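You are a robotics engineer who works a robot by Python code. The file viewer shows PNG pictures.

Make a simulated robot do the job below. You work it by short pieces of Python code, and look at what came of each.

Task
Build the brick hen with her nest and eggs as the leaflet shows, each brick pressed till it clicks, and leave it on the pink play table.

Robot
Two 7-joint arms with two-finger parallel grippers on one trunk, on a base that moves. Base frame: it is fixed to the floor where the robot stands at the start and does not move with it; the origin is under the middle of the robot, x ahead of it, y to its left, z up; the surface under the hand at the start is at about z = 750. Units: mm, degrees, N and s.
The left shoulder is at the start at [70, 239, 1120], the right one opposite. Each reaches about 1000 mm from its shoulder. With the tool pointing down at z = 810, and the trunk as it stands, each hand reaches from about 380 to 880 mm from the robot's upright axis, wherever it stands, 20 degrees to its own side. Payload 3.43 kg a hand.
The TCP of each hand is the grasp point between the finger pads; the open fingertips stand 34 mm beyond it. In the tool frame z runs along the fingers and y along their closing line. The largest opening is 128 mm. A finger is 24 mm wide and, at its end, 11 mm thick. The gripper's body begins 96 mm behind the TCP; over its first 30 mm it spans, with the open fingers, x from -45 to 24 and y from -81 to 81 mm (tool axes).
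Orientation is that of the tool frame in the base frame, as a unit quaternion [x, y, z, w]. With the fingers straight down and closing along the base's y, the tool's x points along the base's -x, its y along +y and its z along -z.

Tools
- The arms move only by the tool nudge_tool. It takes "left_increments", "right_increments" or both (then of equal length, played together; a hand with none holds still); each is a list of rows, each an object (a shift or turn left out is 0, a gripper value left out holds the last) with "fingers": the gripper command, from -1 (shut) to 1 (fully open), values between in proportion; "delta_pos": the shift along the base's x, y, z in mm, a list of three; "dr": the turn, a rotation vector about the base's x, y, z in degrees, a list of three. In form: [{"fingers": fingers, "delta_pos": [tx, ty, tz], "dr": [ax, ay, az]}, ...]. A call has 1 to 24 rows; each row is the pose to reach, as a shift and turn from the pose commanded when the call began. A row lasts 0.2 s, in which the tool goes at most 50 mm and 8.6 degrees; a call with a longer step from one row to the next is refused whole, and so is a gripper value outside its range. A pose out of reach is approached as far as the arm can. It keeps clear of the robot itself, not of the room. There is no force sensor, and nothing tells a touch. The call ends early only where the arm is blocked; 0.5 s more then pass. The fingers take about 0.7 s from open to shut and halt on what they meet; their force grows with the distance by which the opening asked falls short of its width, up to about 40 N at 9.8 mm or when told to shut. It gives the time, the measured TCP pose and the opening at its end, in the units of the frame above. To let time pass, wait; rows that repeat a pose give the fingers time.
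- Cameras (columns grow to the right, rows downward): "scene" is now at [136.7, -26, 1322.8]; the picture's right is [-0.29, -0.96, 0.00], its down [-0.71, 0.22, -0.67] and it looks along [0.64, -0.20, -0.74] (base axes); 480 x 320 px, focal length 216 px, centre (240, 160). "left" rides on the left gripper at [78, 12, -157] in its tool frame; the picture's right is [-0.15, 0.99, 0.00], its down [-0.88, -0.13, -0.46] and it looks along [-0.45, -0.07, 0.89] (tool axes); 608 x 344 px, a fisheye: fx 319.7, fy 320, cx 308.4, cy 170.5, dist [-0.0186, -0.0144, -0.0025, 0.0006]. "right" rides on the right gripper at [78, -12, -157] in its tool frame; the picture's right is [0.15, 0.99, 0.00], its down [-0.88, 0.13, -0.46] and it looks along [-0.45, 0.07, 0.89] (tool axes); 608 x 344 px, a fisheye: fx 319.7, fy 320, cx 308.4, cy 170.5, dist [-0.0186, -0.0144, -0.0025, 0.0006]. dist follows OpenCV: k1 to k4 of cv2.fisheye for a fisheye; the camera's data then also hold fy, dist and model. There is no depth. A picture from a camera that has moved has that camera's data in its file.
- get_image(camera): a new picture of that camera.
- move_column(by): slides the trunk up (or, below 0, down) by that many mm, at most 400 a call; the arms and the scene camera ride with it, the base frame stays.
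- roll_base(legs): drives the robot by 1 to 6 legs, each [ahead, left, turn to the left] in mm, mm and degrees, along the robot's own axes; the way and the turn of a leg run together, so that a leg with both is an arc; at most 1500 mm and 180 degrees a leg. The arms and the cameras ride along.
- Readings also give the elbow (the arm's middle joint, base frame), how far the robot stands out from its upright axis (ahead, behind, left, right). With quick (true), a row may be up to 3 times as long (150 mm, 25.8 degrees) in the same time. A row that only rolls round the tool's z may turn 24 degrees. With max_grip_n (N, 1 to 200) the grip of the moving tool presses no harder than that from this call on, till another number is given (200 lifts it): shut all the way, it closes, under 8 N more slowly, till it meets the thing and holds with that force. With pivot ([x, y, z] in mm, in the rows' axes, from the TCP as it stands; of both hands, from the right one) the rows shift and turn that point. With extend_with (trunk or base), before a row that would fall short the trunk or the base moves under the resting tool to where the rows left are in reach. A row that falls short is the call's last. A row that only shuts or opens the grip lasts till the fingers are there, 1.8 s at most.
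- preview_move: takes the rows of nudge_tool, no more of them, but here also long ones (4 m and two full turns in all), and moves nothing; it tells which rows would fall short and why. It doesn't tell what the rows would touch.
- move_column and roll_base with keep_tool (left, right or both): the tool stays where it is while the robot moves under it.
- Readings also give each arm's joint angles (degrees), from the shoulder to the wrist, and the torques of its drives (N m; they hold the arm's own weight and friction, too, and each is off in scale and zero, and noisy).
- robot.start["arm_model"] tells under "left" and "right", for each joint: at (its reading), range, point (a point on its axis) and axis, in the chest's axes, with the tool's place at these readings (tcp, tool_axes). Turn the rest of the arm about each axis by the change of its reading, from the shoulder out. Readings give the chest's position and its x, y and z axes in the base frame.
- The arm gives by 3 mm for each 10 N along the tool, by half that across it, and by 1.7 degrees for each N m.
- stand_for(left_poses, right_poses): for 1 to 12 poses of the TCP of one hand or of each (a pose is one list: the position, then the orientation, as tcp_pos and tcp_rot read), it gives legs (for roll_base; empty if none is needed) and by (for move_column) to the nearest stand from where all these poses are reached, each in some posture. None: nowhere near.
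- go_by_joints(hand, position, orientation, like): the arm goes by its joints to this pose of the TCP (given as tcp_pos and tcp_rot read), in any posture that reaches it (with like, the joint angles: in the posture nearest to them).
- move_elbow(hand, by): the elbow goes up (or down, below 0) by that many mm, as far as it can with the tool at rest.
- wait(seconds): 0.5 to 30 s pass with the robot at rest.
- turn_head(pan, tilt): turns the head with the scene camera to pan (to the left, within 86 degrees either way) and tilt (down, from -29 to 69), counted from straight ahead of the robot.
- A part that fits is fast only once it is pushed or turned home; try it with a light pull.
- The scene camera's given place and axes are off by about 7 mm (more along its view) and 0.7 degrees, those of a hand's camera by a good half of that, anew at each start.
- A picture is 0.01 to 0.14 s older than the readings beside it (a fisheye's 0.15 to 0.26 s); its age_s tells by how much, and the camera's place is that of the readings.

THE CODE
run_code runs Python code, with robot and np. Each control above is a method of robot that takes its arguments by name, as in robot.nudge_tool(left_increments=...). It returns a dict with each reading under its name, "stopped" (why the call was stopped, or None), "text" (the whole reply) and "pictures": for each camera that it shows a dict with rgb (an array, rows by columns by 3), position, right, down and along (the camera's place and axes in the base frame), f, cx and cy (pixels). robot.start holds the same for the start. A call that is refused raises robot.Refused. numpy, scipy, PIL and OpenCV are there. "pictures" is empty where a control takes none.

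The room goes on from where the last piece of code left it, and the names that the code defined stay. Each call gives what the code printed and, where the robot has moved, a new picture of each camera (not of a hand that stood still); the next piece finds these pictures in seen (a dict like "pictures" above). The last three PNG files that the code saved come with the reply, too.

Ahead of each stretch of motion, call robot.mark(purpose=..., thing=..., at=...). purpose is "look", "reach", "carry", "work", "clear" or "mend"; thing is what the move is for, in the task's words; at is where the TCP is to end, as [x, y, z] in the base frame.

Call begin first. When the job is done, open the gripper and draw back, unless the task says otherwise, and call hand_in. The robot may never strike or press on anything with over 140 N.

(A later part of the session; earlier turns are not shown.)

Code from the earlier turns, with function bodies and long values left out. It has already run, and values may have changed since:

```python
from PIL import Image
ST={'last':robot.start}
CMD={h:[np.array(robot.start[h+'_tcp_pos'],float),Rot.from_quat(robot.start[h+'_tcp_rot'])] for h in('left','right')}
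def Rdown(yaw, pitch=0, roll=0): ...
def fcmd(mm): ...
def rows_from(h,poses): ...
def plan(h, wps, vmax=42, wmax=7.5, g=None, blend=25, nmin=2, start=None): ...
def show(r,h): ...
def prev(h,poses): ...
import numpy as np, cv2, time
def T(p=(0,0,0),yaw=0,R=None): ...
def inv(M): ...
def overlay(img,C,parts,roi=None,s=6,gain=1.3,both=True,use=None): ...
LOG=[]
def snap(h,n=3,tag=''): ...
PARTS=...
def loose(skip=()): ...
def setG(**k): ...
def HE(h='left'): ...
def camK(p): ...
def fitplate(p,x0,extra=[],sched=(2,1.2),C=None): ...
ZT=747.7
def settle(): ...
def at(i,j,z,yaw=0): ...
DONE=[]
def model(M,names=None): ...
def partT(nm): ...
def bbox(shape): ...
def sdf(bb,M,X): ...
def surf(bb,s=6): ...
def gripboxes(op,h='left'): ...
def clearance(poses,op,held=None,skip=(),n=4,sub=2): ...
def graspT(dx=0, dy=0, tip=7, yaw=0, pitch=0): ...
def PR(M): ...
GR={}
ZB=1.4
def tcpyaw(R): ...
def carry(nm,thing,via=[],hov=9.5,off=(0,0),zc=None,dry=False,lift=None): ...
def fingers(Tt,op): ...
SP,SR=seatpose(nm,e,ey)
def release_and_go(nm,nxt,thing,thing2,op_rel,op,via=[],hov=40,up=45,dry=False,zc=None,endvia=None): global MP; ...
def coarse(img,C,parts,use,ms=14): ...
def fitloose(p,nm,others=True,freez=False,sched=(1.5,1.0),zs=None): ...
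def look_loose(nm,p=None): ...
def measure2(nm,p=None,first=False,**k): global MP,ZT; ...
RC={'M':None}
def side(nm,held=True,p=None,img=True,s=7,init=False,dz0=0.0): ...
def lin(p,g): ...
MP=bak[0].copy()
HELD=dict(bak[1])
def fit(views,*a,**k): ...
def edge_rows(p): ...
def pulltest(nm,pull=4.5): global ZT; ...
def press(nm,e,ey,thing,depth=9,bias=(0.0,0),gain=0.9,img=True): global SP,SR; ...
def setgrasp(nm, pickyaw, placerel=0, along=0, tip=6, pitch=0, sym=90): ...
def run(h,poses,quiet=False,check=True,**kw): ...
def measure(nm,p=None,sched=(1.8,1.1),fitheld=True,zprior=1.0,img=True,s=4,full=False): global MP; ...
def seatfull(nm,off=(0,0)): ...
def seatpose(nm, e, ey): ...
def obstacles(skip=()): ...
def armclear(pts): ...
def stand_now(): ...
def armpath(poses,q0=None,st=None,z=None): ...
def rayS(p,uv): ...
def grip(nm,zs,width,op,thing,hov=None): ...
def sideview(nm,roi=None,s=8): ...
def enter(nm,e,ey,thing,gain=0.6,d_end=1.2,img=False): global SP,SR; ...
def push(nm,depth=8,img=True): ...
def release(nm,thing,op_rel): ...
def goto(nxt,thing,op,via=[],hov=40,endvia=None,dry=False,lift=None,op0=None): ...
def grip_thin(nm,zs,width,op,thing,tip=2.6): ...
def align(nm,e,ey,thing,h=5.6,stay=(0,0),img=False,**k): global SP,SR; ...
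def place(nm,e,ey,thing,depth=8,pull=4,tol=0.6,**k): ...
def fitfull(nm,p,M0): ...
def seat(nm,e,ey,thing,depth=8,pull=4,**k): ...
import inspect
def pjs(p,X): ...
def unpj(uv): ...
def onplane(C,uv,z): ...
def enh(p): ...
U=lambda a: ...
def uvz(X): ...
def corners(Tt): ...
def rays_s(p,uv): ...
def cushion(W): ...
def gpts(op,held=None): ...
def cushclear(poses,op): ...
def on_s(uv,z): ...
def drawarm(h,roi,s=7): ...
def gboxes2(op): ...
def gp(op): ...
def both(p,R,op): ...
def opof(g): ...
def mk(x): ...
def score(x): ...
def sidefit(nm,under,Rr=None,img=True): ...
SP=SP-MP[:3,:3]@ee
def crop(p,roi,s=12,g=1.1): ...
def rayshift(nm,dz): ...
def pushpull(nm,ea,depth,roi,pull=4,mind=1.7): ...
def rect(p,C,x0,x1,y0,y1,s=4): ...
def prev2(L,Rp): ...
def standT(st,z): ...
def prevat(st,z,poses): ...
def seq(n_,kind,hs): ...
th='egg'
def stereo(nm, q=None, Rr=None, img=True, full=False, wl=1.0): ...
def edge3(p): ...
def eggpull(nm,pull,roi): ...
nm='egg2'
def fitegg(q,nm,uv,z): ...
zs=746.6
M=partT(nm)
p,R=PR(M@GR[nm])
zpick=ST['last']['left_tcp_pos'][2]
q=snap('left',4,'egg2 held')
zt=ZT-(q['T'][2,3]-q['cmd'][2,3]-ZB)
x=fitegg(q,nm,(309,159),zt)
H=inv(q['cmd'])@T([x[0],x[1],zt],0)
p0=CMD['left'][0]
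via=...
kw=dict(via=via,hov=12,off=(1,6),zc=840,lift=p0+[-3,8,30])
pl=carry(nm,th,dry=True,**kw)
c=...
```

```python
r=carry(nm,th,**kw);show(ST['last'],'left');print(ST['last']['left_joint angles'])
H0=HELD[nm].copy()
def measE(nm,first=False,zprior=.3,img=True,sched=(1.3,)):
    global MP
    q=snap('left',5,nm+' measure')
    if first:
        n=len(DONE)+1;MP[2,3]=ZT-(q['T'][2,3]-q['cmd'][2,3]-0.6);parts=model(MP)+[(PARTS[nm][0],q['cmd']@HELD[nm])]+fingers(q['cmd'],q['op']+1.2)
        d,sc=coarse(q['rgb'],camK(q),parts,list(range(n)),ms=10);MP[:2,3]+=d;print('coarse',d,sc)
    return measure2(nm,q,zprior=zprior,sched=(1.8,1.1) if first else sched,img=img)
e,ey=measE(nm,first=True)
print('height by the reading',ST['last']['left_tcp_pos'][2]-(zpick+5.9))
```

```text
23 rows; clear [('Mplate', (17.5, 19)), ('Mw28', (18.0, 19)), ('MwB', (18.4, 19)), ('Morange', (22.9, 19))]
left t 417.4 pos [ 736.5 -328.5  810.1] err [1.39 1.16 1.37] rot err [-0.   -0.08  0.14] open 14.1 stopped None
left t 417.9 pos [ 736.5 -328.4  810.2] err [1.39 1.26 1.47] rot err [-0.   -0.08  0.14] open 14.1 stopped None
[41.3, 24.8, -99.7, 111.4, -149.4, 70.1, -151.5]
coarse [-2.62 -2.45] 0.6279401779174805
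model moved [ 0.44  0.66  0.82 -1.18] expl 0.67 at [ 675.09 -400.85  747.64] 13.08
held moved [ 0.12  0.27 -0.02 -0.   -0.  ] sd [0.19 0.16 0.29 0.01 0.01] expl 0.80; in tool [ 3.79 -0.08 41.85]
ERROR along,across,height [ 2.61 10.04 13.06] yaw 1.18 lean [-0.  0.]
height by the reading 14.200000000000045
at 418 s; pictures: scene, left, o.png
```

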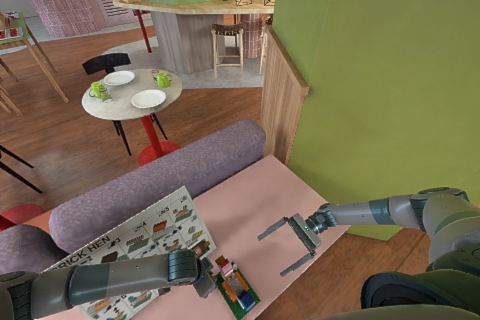

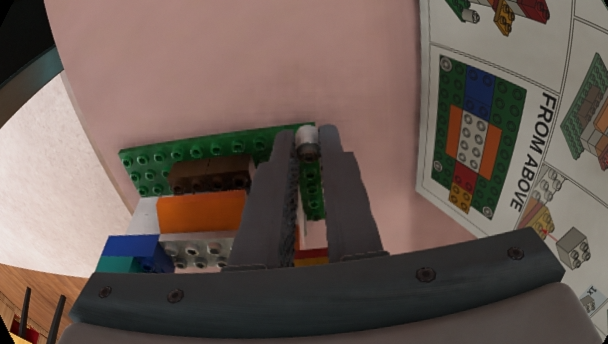

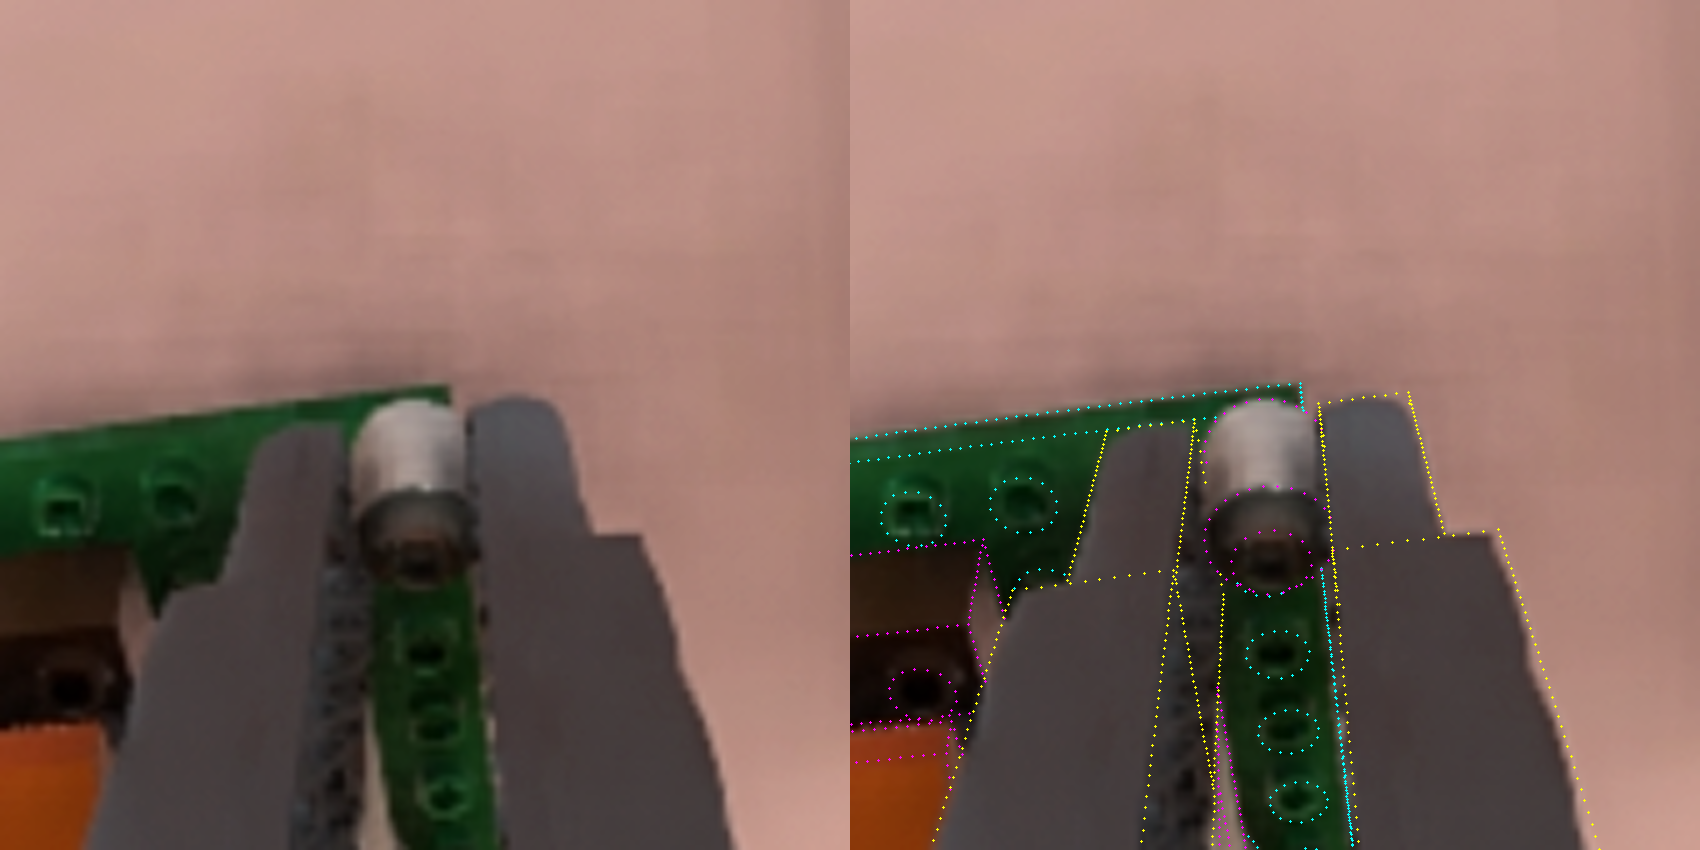

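```python
q=LOG[-1];Image.fromarray(np.clip(rect(q,camK(q),270,425,-5,105,8)*1.5,0,255).astype(np.uint8)).save('a.png')
rayshift(nm,0.5);e,ey=measE(nm,zprior=.1,img=False)
e,ey=align(nm,e,0,th,h=5.8,img=True);print('height by the reading',ST['last']['left_tcp_pos'][2]-(zpick+5.9))
```

```text
model moved [ 0.   -0.01  0.79  0.01] expl 0.67 at [ 675.09 -400.86  747.62] 13.08
held moved [ 0.02  0.02 -0.01 -0.   -0.  ] sd [0.1  0.15 0.1  0.01 0.01] expl 0.80; in tool [ 3.96 -0.04 41.36]
ERROR along,across,height [ 2.65 10.32 13.52] yaw 1.17 lean [-0.  0.]
left t 419.6 pos [ 735.7 -338.7  804. ] err [0.72 1.58 2.99] rot err [ 0.01 -0.04  0.16] open 14.1 stopped None
model moved [ 1.18 -0.44  1.87  0.01] expl 0.71 at [ 676.35 -401.02  747.18] 13.09
held moved [ 0.05 -0.07 -0.04  0.   -0.  ] sd [0.15 0.12 0.19 0.01 0.01] expl 0.72; in tool [ 3.92 -0.11 41.41]
ERROR along,across,height [-1.25  0.39  6.2 ] yaw -0.01 lean [0. 0.]
height by the reading 8.0
at 420 s; pictures: scene, left, a.png, o.png
```

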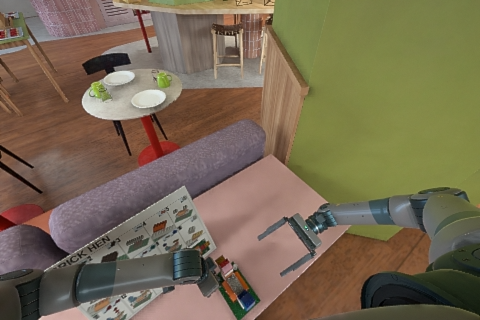

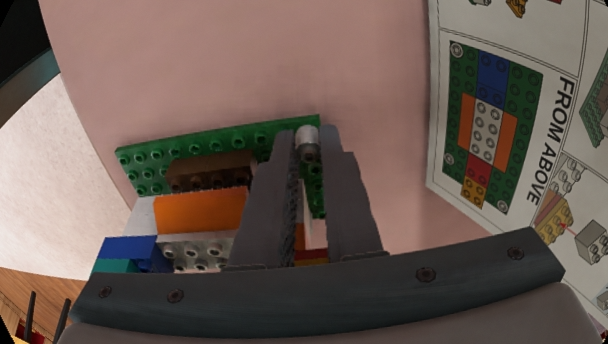

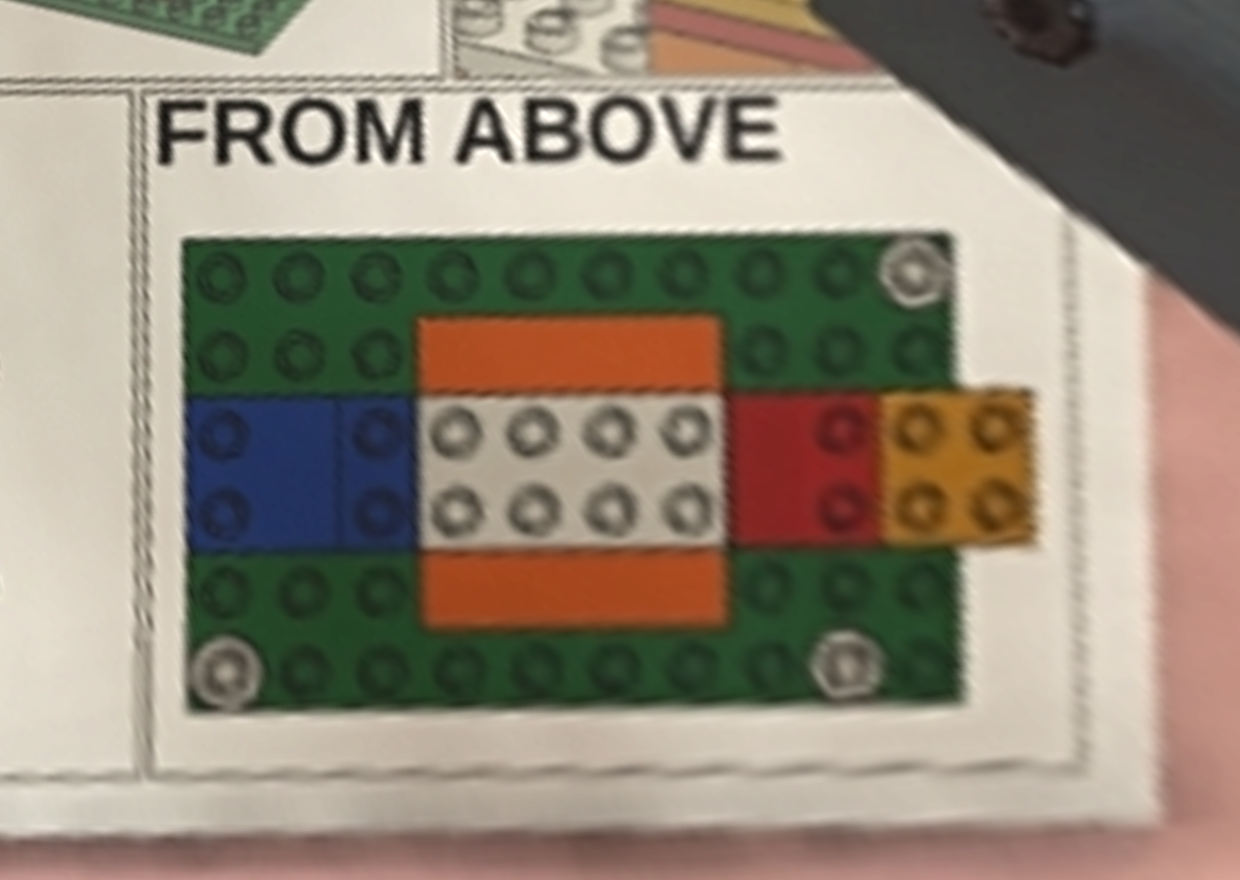

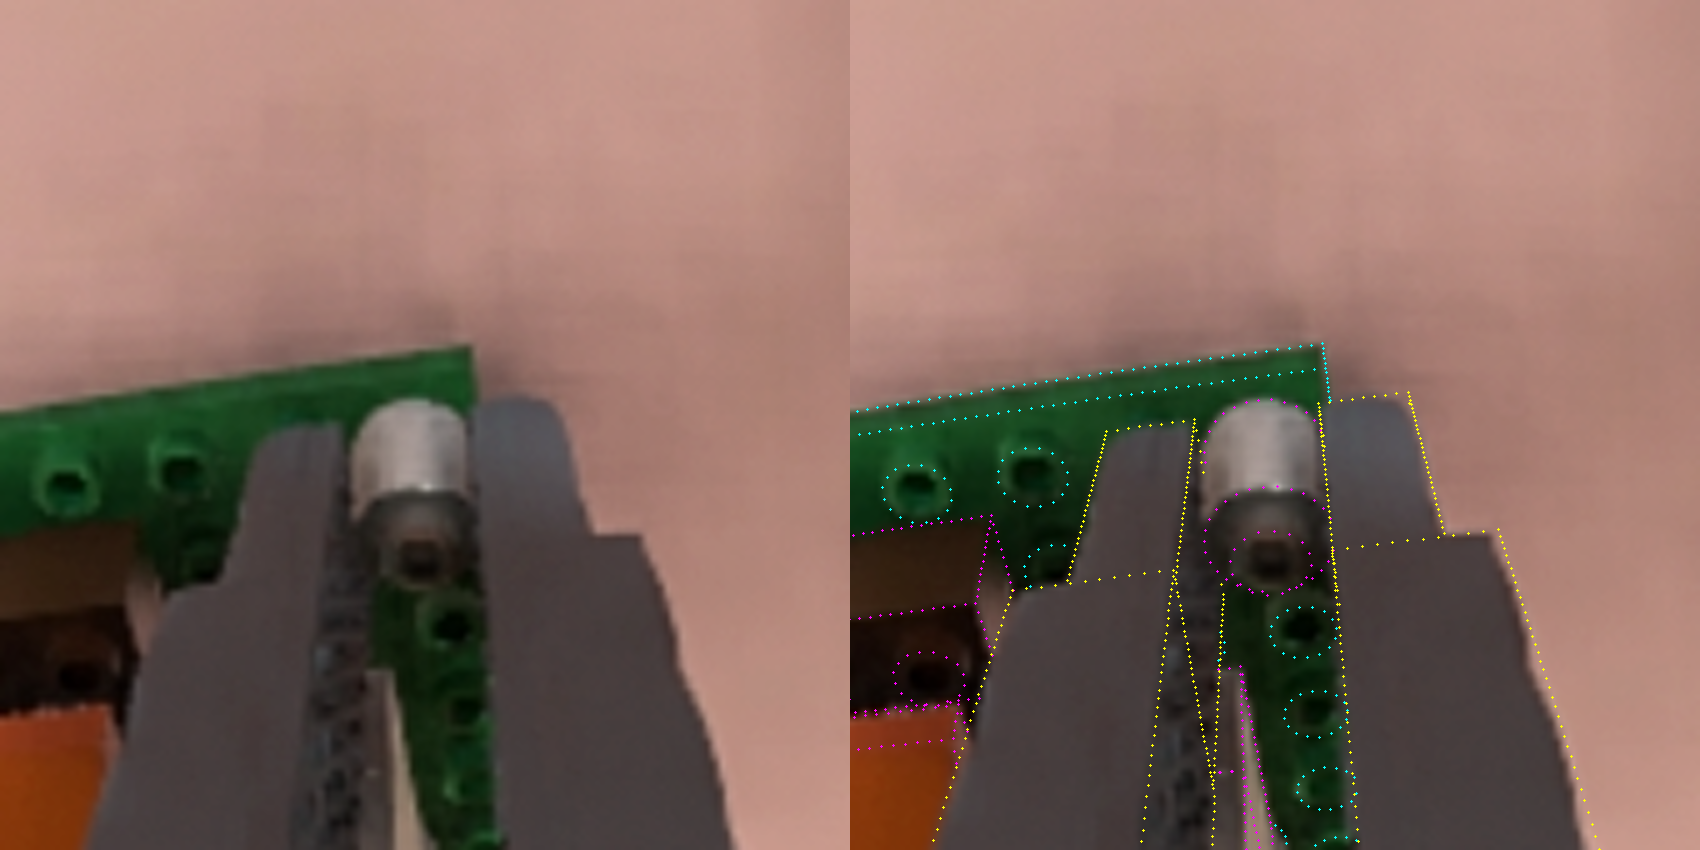

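```python
es,Hs=stereo(nm,full=True)
```

```text
Traceback (most recent call last):
  File "code170", line 1, in <module>
    es,Hs=stereo(nm,full=True)
          ~~~~~~^^^^^^^^^^^^^^
  File "code158", line 17, in stereo
    print('right cam shift',x,'expl %.2f'%i1[0]['expl'],'| egg shift',y,sd2,[round(i['expl'],2) for i in i2],'-> ERROR',e)
                                                                                   ~^^^^^^^^
TypeError: 'NoneType' object is not subscriptable
at 420 s; pictures: none, as the robot has not moved
```

```python
Rr=snap('right',6);Tt=T(CMD['left'][0],R=CMD['left'][1])
parts=model(MP)+[(PARTS[nm][0],Tt@HELD[nm])]+fingers(Tt,15.3)
Image.fromarray(overlay(Rr['rgb'],RC['C'],parts,s=9,roi=[300,80,390,165],gain=1.4)).save('o2.png')
```

```text
at 420 s; pictures: o2.png
```

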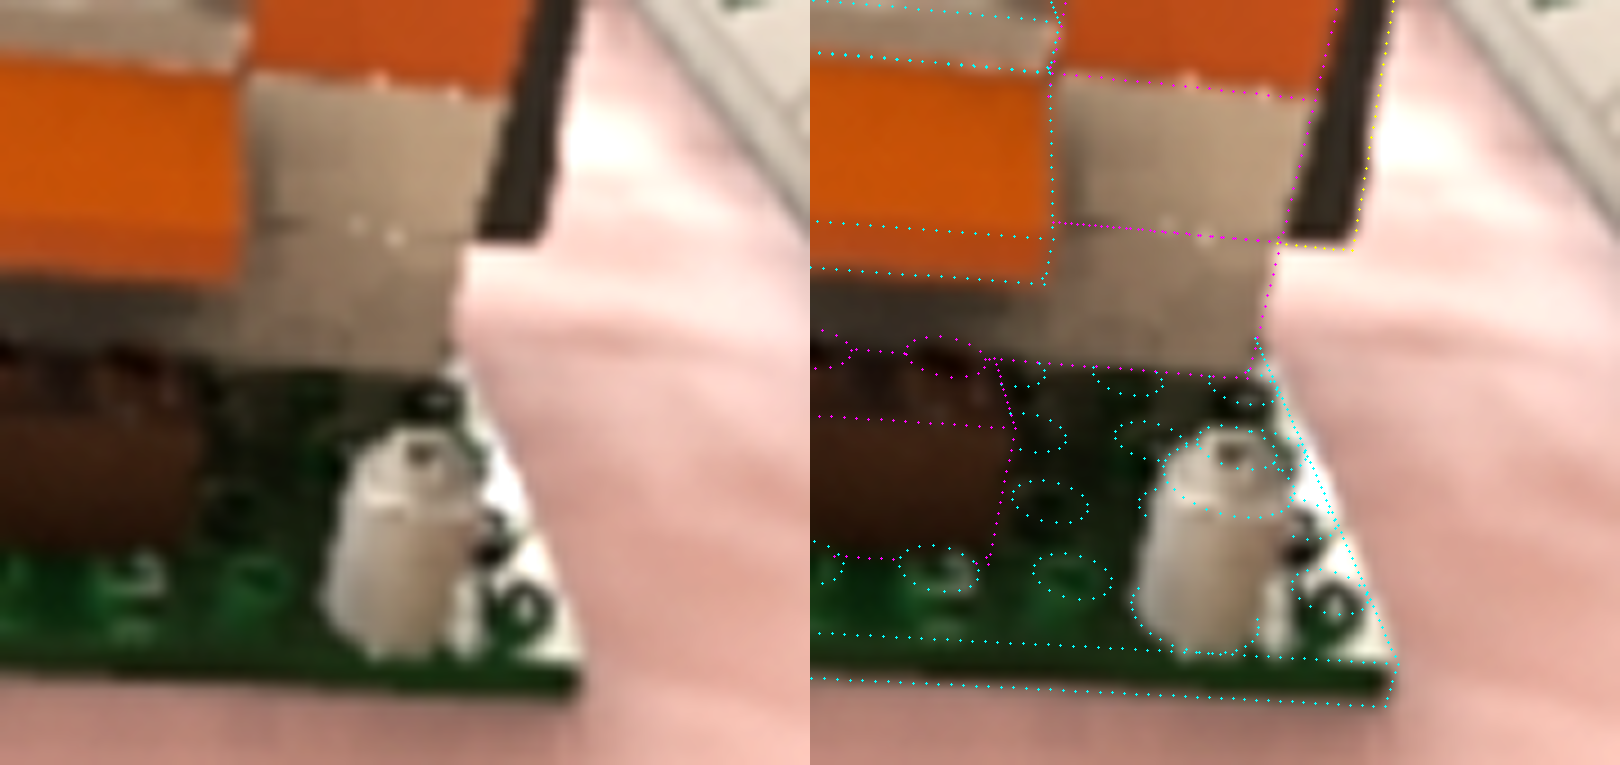

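```python
ea,eya=enter(nm,np.array([-1.15,0.45,6.3]),0,th,gain=1.0,d_end=0.8,img=True);print('height by the reading',ST['last']['left_tcp_pos'][2]-(zpick+5.9))
```

```text
left t 421.3 pos [ 736.8 -339.6  797.9] err [0.6  0.86 2.29] rot err [ 0.01 -0.04  0.16] open 14.1 stopped None
model moved [-0.18 -0.33  1.28 -0.01] expl 0.68 at [ 676.25 -401.38  747.29] 13.08
held moved [ 0.01 -0.01 -0.01  0.   -0.  ] sd [0.12 0.14 0.1  0.01 0.01] expl 0.66; in tool [ 3.91 -0.12 41.42]
ERROR along,across,height [0.07 0.27 0.68] yaw 0.01 lean [-0.  0.]
height by the reading 1.8999999999999773
at 421 s; pictures: scene, left, o.png
```

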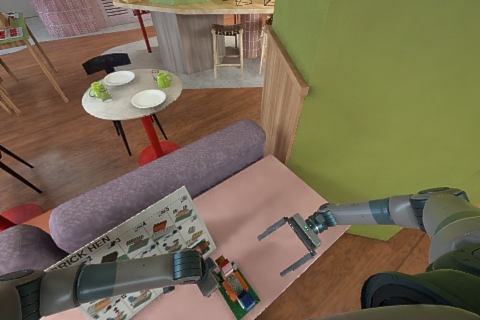

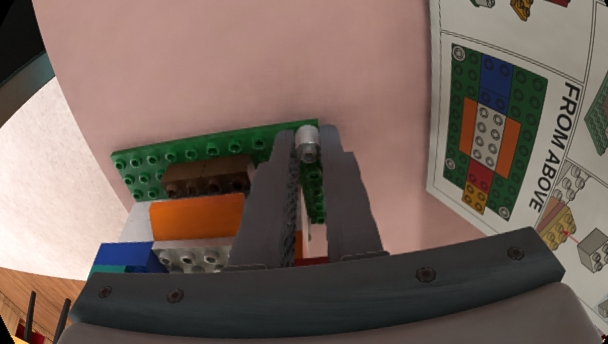

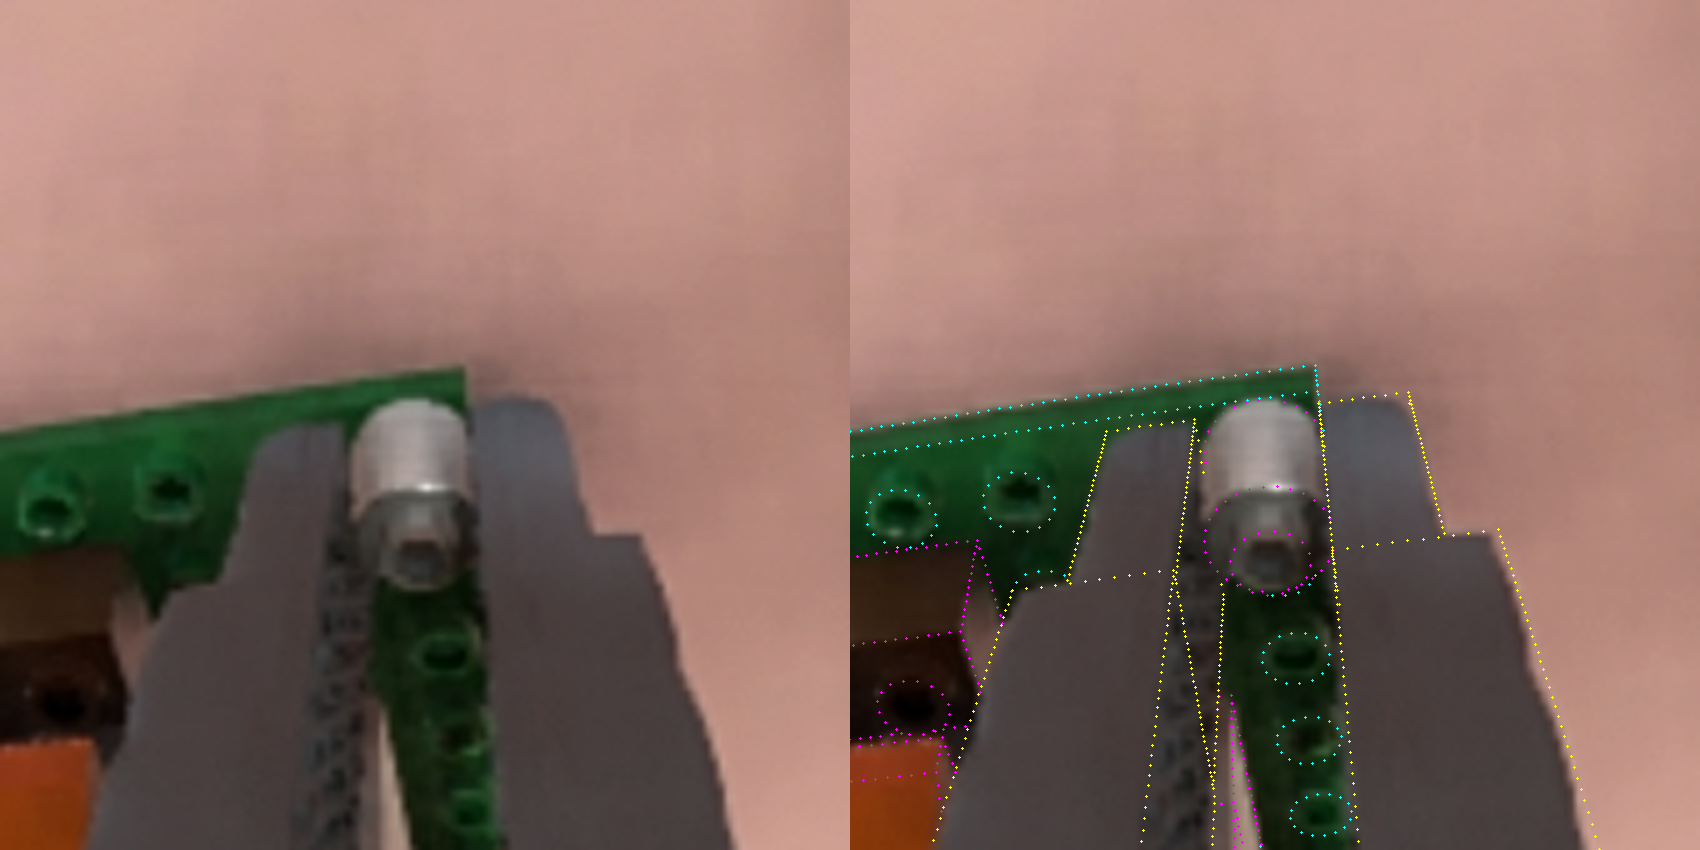

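```python
e1,ey1=push(nm,4.0,img=True);print('drop %.2f'%(ea[2]-e1[2]),'height by the reading',ST['last']['left_tcp_pos'][2]-(zpick+5.9))
```

```text
left t 422.7 pos [ 736.8 -339.8  797.5] err [0.6  0.66 6.69] rot err [ 0.1  -0.11  0.17] open 14.1 stopped None
model moved [0.03 0.06 1.35 0.  ] expl 0.71 at [ 676.26 -401.32  742.96] 13.08
held moved [ 0.06  0.07 -0.01  0.   -0.  ] sd [0.11 0.12 0.1  0.01 0.01] expl 0.65; in tool [ 3.86 -0.05 41.44]
ERROR along,across,height [0.11 0.14 0.21] yaw 0.01 lean [-0.  0.]
drop 0.48 height by the reading 1.5
at 423 s; pictures: scene, o.png
```

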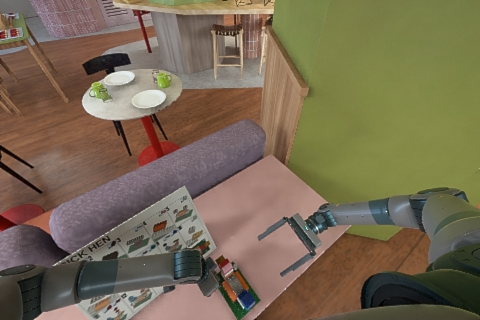

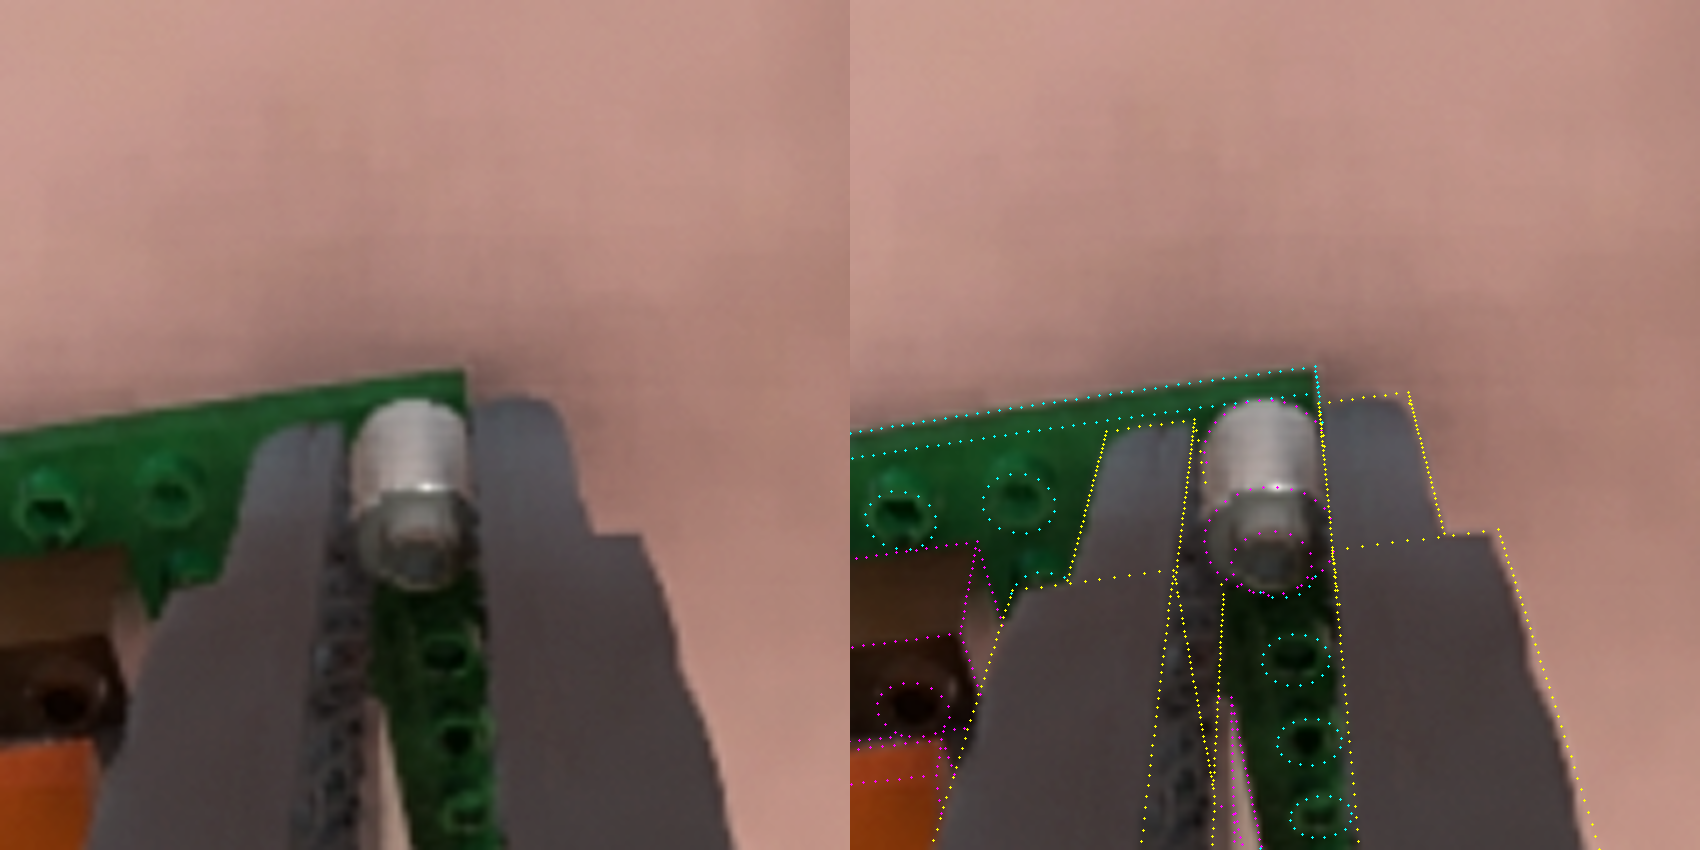

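```python
e2,_=eggpull(nm,2.6,(205,95,385,170))
```

```text
left t 424.1 pos [ 736.  -338.6  796.5] err [-0.2   1.86 -0.91] rot err [-0.   -0.03  0.24] open 14.1 stopped None
PULL: plate edge rose by px (tail, middle, head) [0.05 0.32 0.65]
model moved [ 0.16 -0.37  0.27  0.27] expl 0.71 at [ 676.5  -401.64  749.48] 13.35

ERROR along,across,height [0.14 0.18 0.29] yaw -0.26 lean [0. 0.]
at 424 s; pictures: scene, a.png
```

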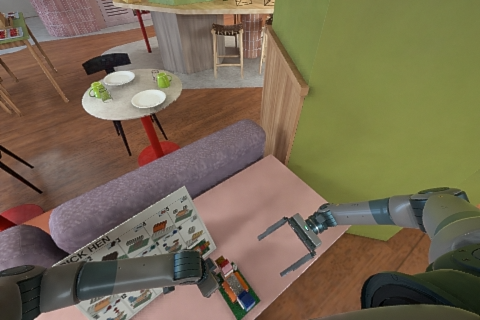

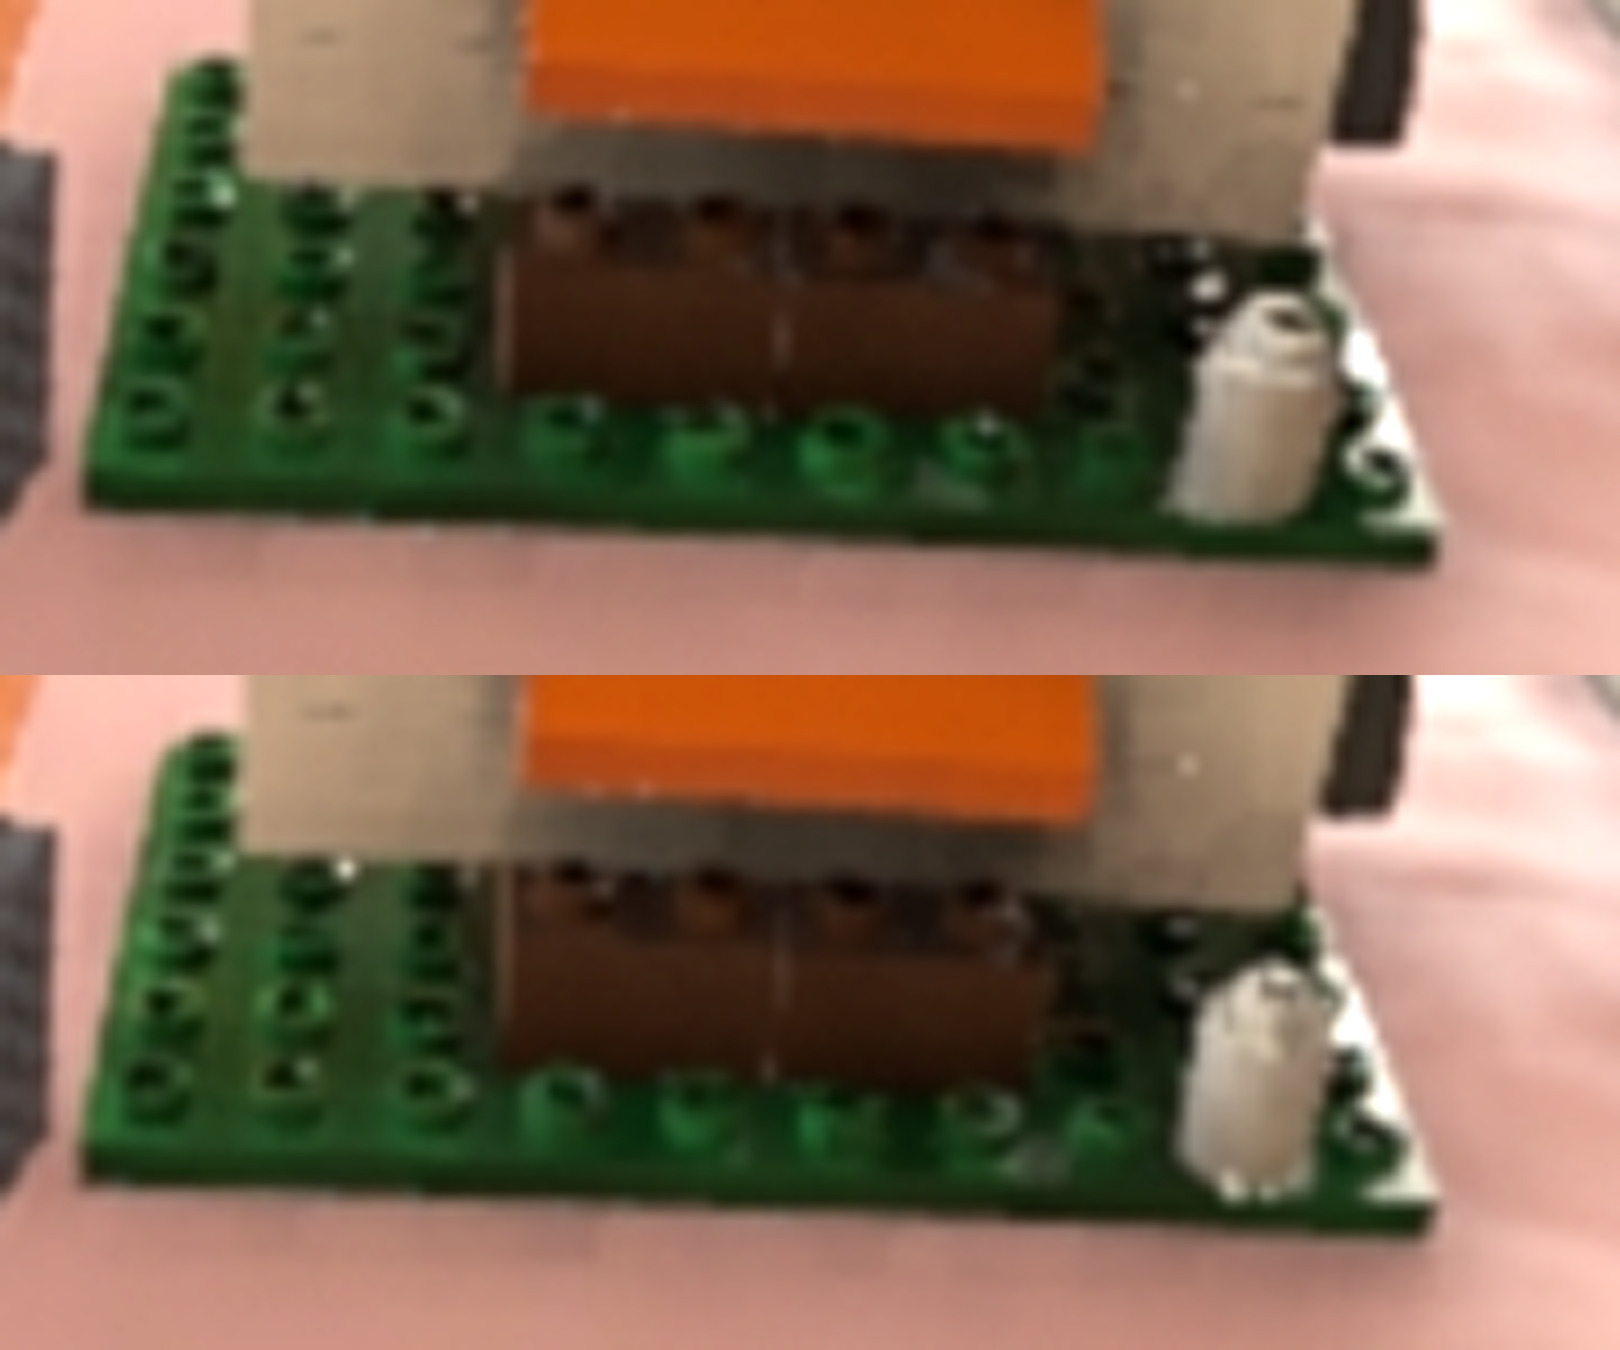

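```python
A_=snap('right',5);a=edge3(A_)
run('left',[(SP+[0,0,4.6],SR,None)],quiet=True);settle();show(ST['last'],'left')
B_=snap('right',5);print('plate edge rose by px',a-edge3(B_))
roi=(205,95,385,170);Image.fromarray(np.concatenate([crop(A_,roi,9,1.4),crop(B_,roi,9,1.4)],0)).save('a.png')
e2,_=measure2(nm,fitheld=False,img=True,sched=(2,1.5,1))
```

```text
left t 425.1 pos [ 735.6 -339.7  799. ] err [-0.6   0.76 -0.41] rot err [ 0.1  -0.11  0.17] open 14.1 stopped None
plate edge rose by px [0.   0.79 1.19]
model moved [-0.5  -0.26  1.53 -0.27] expl 0.66 at [ 676.07 -402.01  750.24] 13.08

ERROR along,across,height [0.45 0.78 1.52] yaw 0.01 lean [-0.  0.]
at 425 s; pictures: scene, a.png, o.png
```

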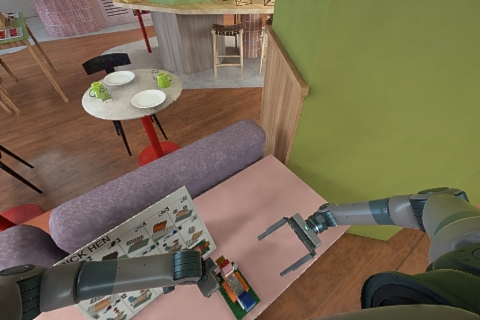

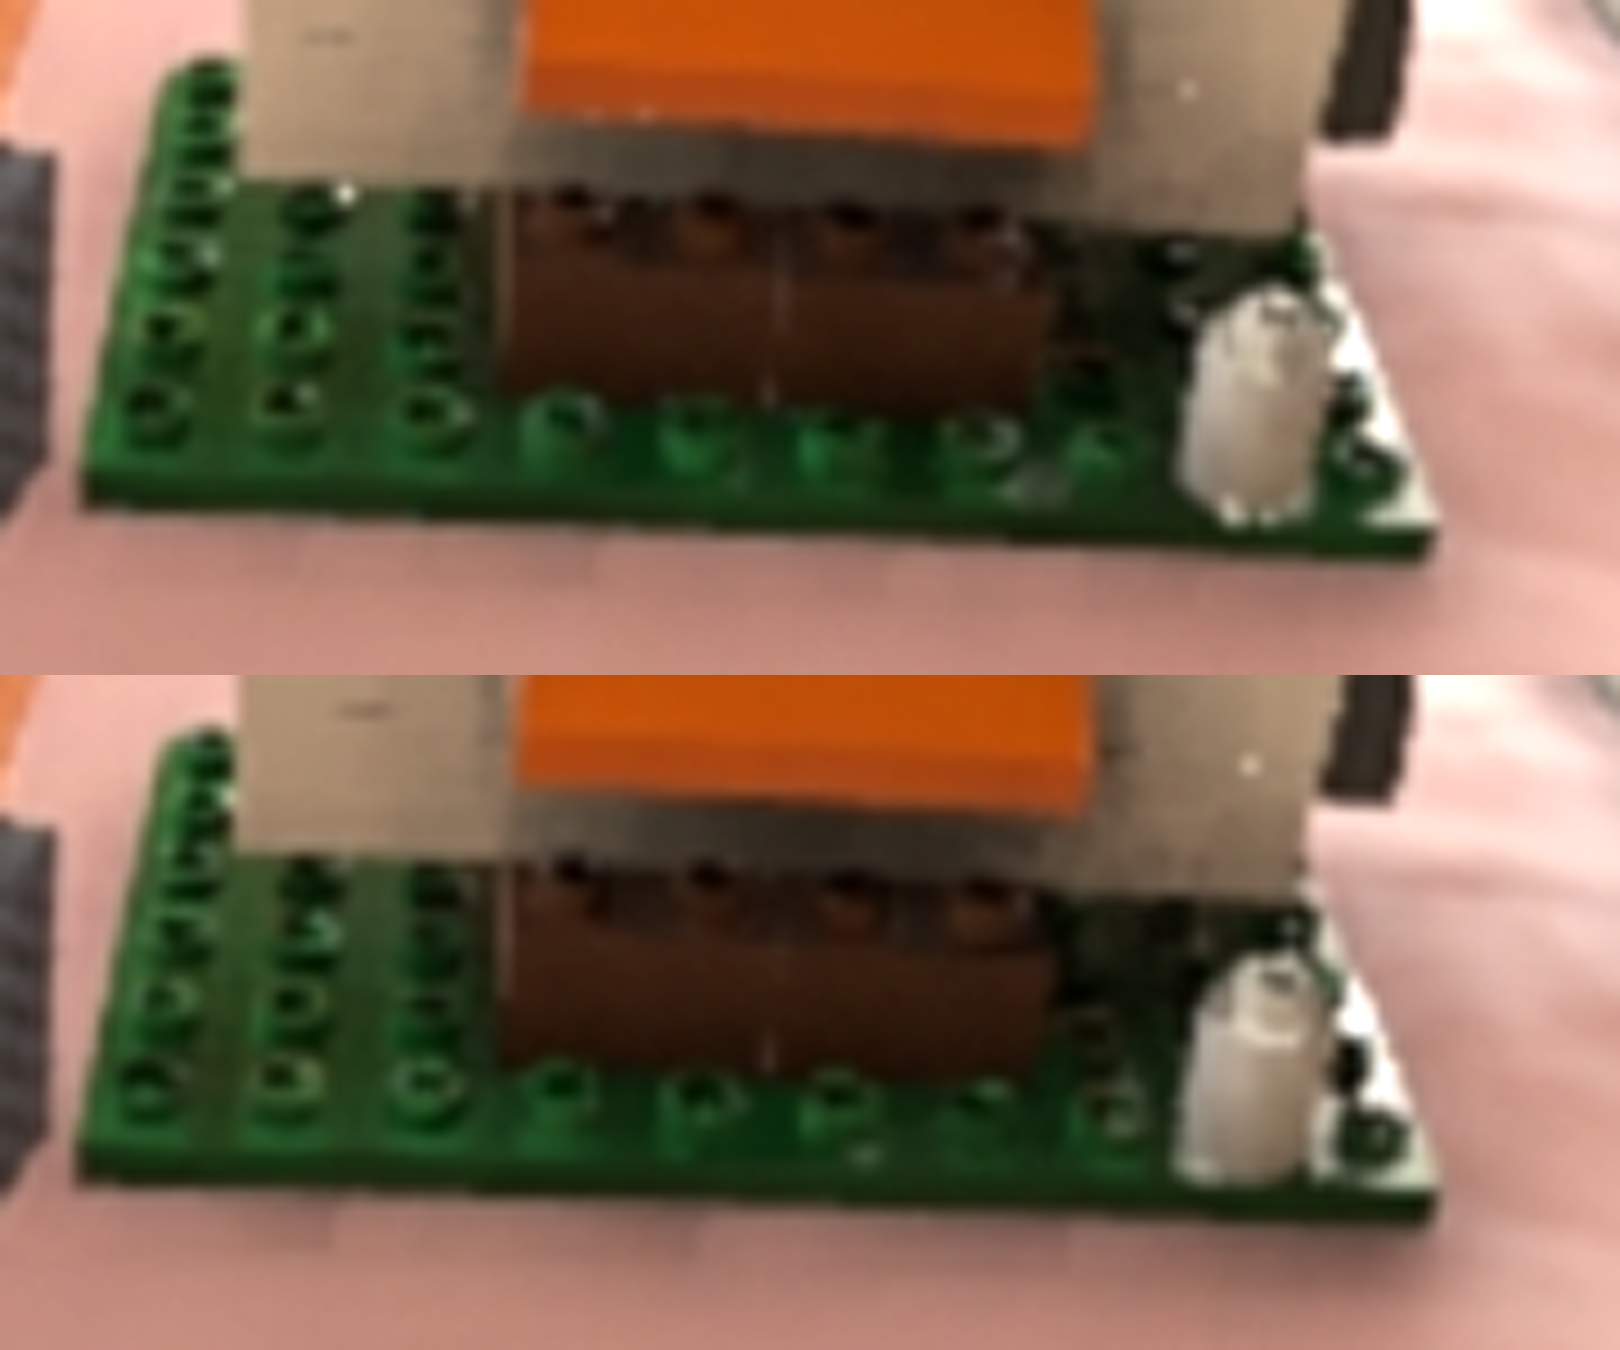

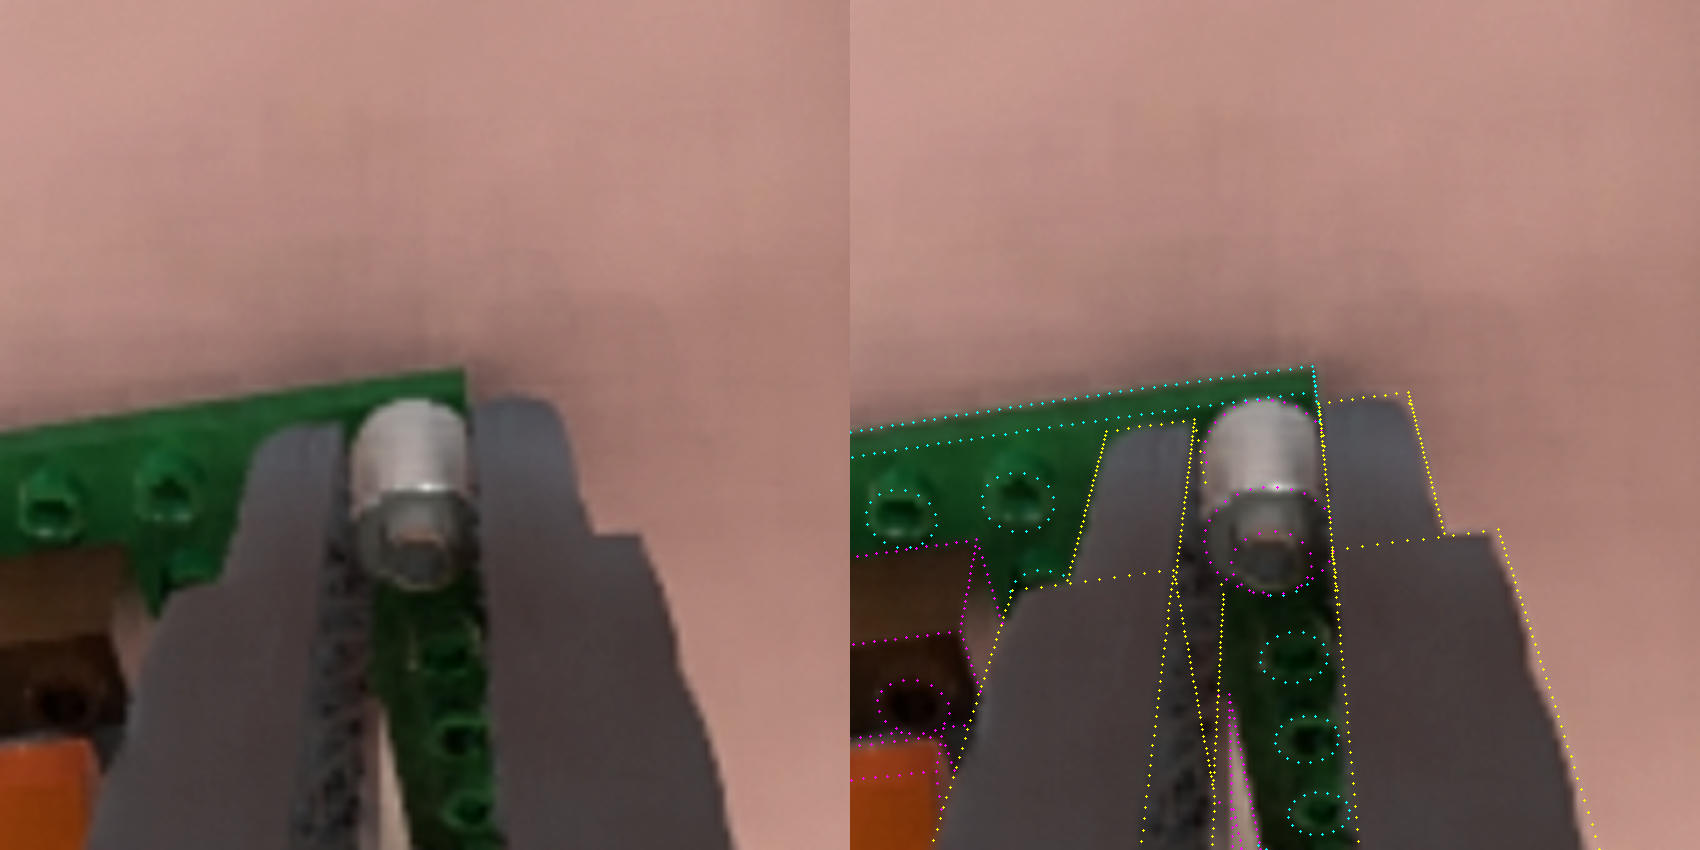

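```python
robot.mark(purpose='clear',thing=th,at=[float(v) for v in SP])
run('left',[(SP+[0,0,1],SR,None),(SP+[0,0,-1.5],SR,None),(SP+[0,0,0],SR,None),(SP+[0,0,0],SR,fcmd(26))],quiet=True);DONE.append('egg2');MP[2,3]=ZT;show(ST['last'],'left')
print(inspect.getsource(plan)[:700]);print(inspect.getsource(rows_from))
nm='egg3';PARTS[nm][1:3]=[1006,-133.3]
for py,pit in((193,0),(193,2),(185,1),(200,1)):
    setgrasp(nm,py,placerel=90,along=0,tip=9.5,pitch=pit,sym=0);p,R=PR(partT(nm)@GR[nm]);pl=[(p+[0,0,d],R,0) for d in(140,100,60,30,0)]
    print([np.round(both(a,b,34)) for a,b,_ in pl],armpath(pl,q0=np.array([70,30,-119,95,-110,51,60]))[0],clearance(pl,34,skip=(nm,),n=3))
```

```text
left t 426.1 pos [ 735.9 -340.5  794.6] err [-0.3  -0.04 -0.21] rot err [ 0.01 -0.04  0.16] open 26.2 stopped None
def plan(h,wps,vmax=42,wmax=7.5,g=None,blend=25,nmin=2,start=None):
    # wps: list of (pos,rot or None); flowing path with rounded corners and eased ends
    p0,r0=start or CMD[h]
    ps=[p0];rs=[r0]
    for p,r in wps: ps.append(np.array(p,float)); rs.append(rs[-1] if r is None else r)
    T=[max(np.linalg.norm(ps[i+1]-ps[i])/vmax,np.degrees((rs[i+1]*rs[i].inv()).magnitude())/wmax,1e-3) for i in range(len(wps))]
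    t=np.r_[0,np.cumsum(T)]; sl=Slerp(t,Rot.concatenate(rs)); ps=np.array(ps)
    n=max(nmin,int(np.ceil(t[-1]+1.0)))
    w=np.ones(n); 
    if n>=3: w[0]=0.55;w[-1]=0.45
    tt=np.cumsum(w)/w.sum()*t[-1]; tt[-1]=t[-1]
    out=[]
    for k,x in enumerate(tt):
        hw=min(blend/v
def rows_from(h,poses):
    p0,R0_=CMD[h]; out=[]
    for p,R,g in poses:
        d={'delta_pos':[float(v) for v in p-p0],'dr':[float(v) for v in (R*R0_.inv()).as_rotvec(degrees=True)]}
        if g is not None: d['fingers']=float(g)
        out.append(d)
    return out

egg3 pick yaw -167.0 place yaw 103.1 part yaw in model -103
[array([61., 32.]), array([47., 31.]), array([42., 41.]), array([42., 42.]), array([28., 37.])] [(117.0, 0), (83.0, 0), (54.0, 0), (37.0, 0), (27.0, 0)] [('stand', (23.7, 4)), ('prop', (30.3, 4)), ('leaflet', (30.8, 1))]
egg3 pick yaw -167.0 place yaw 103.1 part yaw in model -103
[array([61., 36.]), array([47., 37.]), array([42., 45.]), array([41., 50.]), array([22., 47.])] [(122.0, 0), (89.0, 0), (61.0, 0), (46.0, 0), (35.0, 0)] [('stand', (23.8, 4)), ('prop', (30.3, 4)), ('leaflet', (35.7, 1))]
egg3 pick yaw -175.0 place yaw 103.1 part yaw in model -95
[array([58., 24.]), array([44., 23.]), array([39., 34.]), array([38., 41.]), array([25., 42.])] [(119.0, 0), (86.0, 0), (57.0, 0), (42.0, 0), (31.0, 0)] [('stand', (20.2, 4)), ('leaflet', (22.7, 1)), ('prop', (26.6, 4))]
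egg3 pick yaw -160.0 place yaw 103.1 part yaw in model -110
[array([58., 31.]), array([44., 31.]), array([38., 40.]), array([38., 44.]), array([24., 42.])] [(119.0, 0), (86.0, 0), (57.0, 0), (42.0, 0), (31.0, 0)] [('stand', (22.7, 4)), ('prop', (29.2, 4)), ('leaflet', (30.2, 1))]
at 426 s; pictures: scene, left
```

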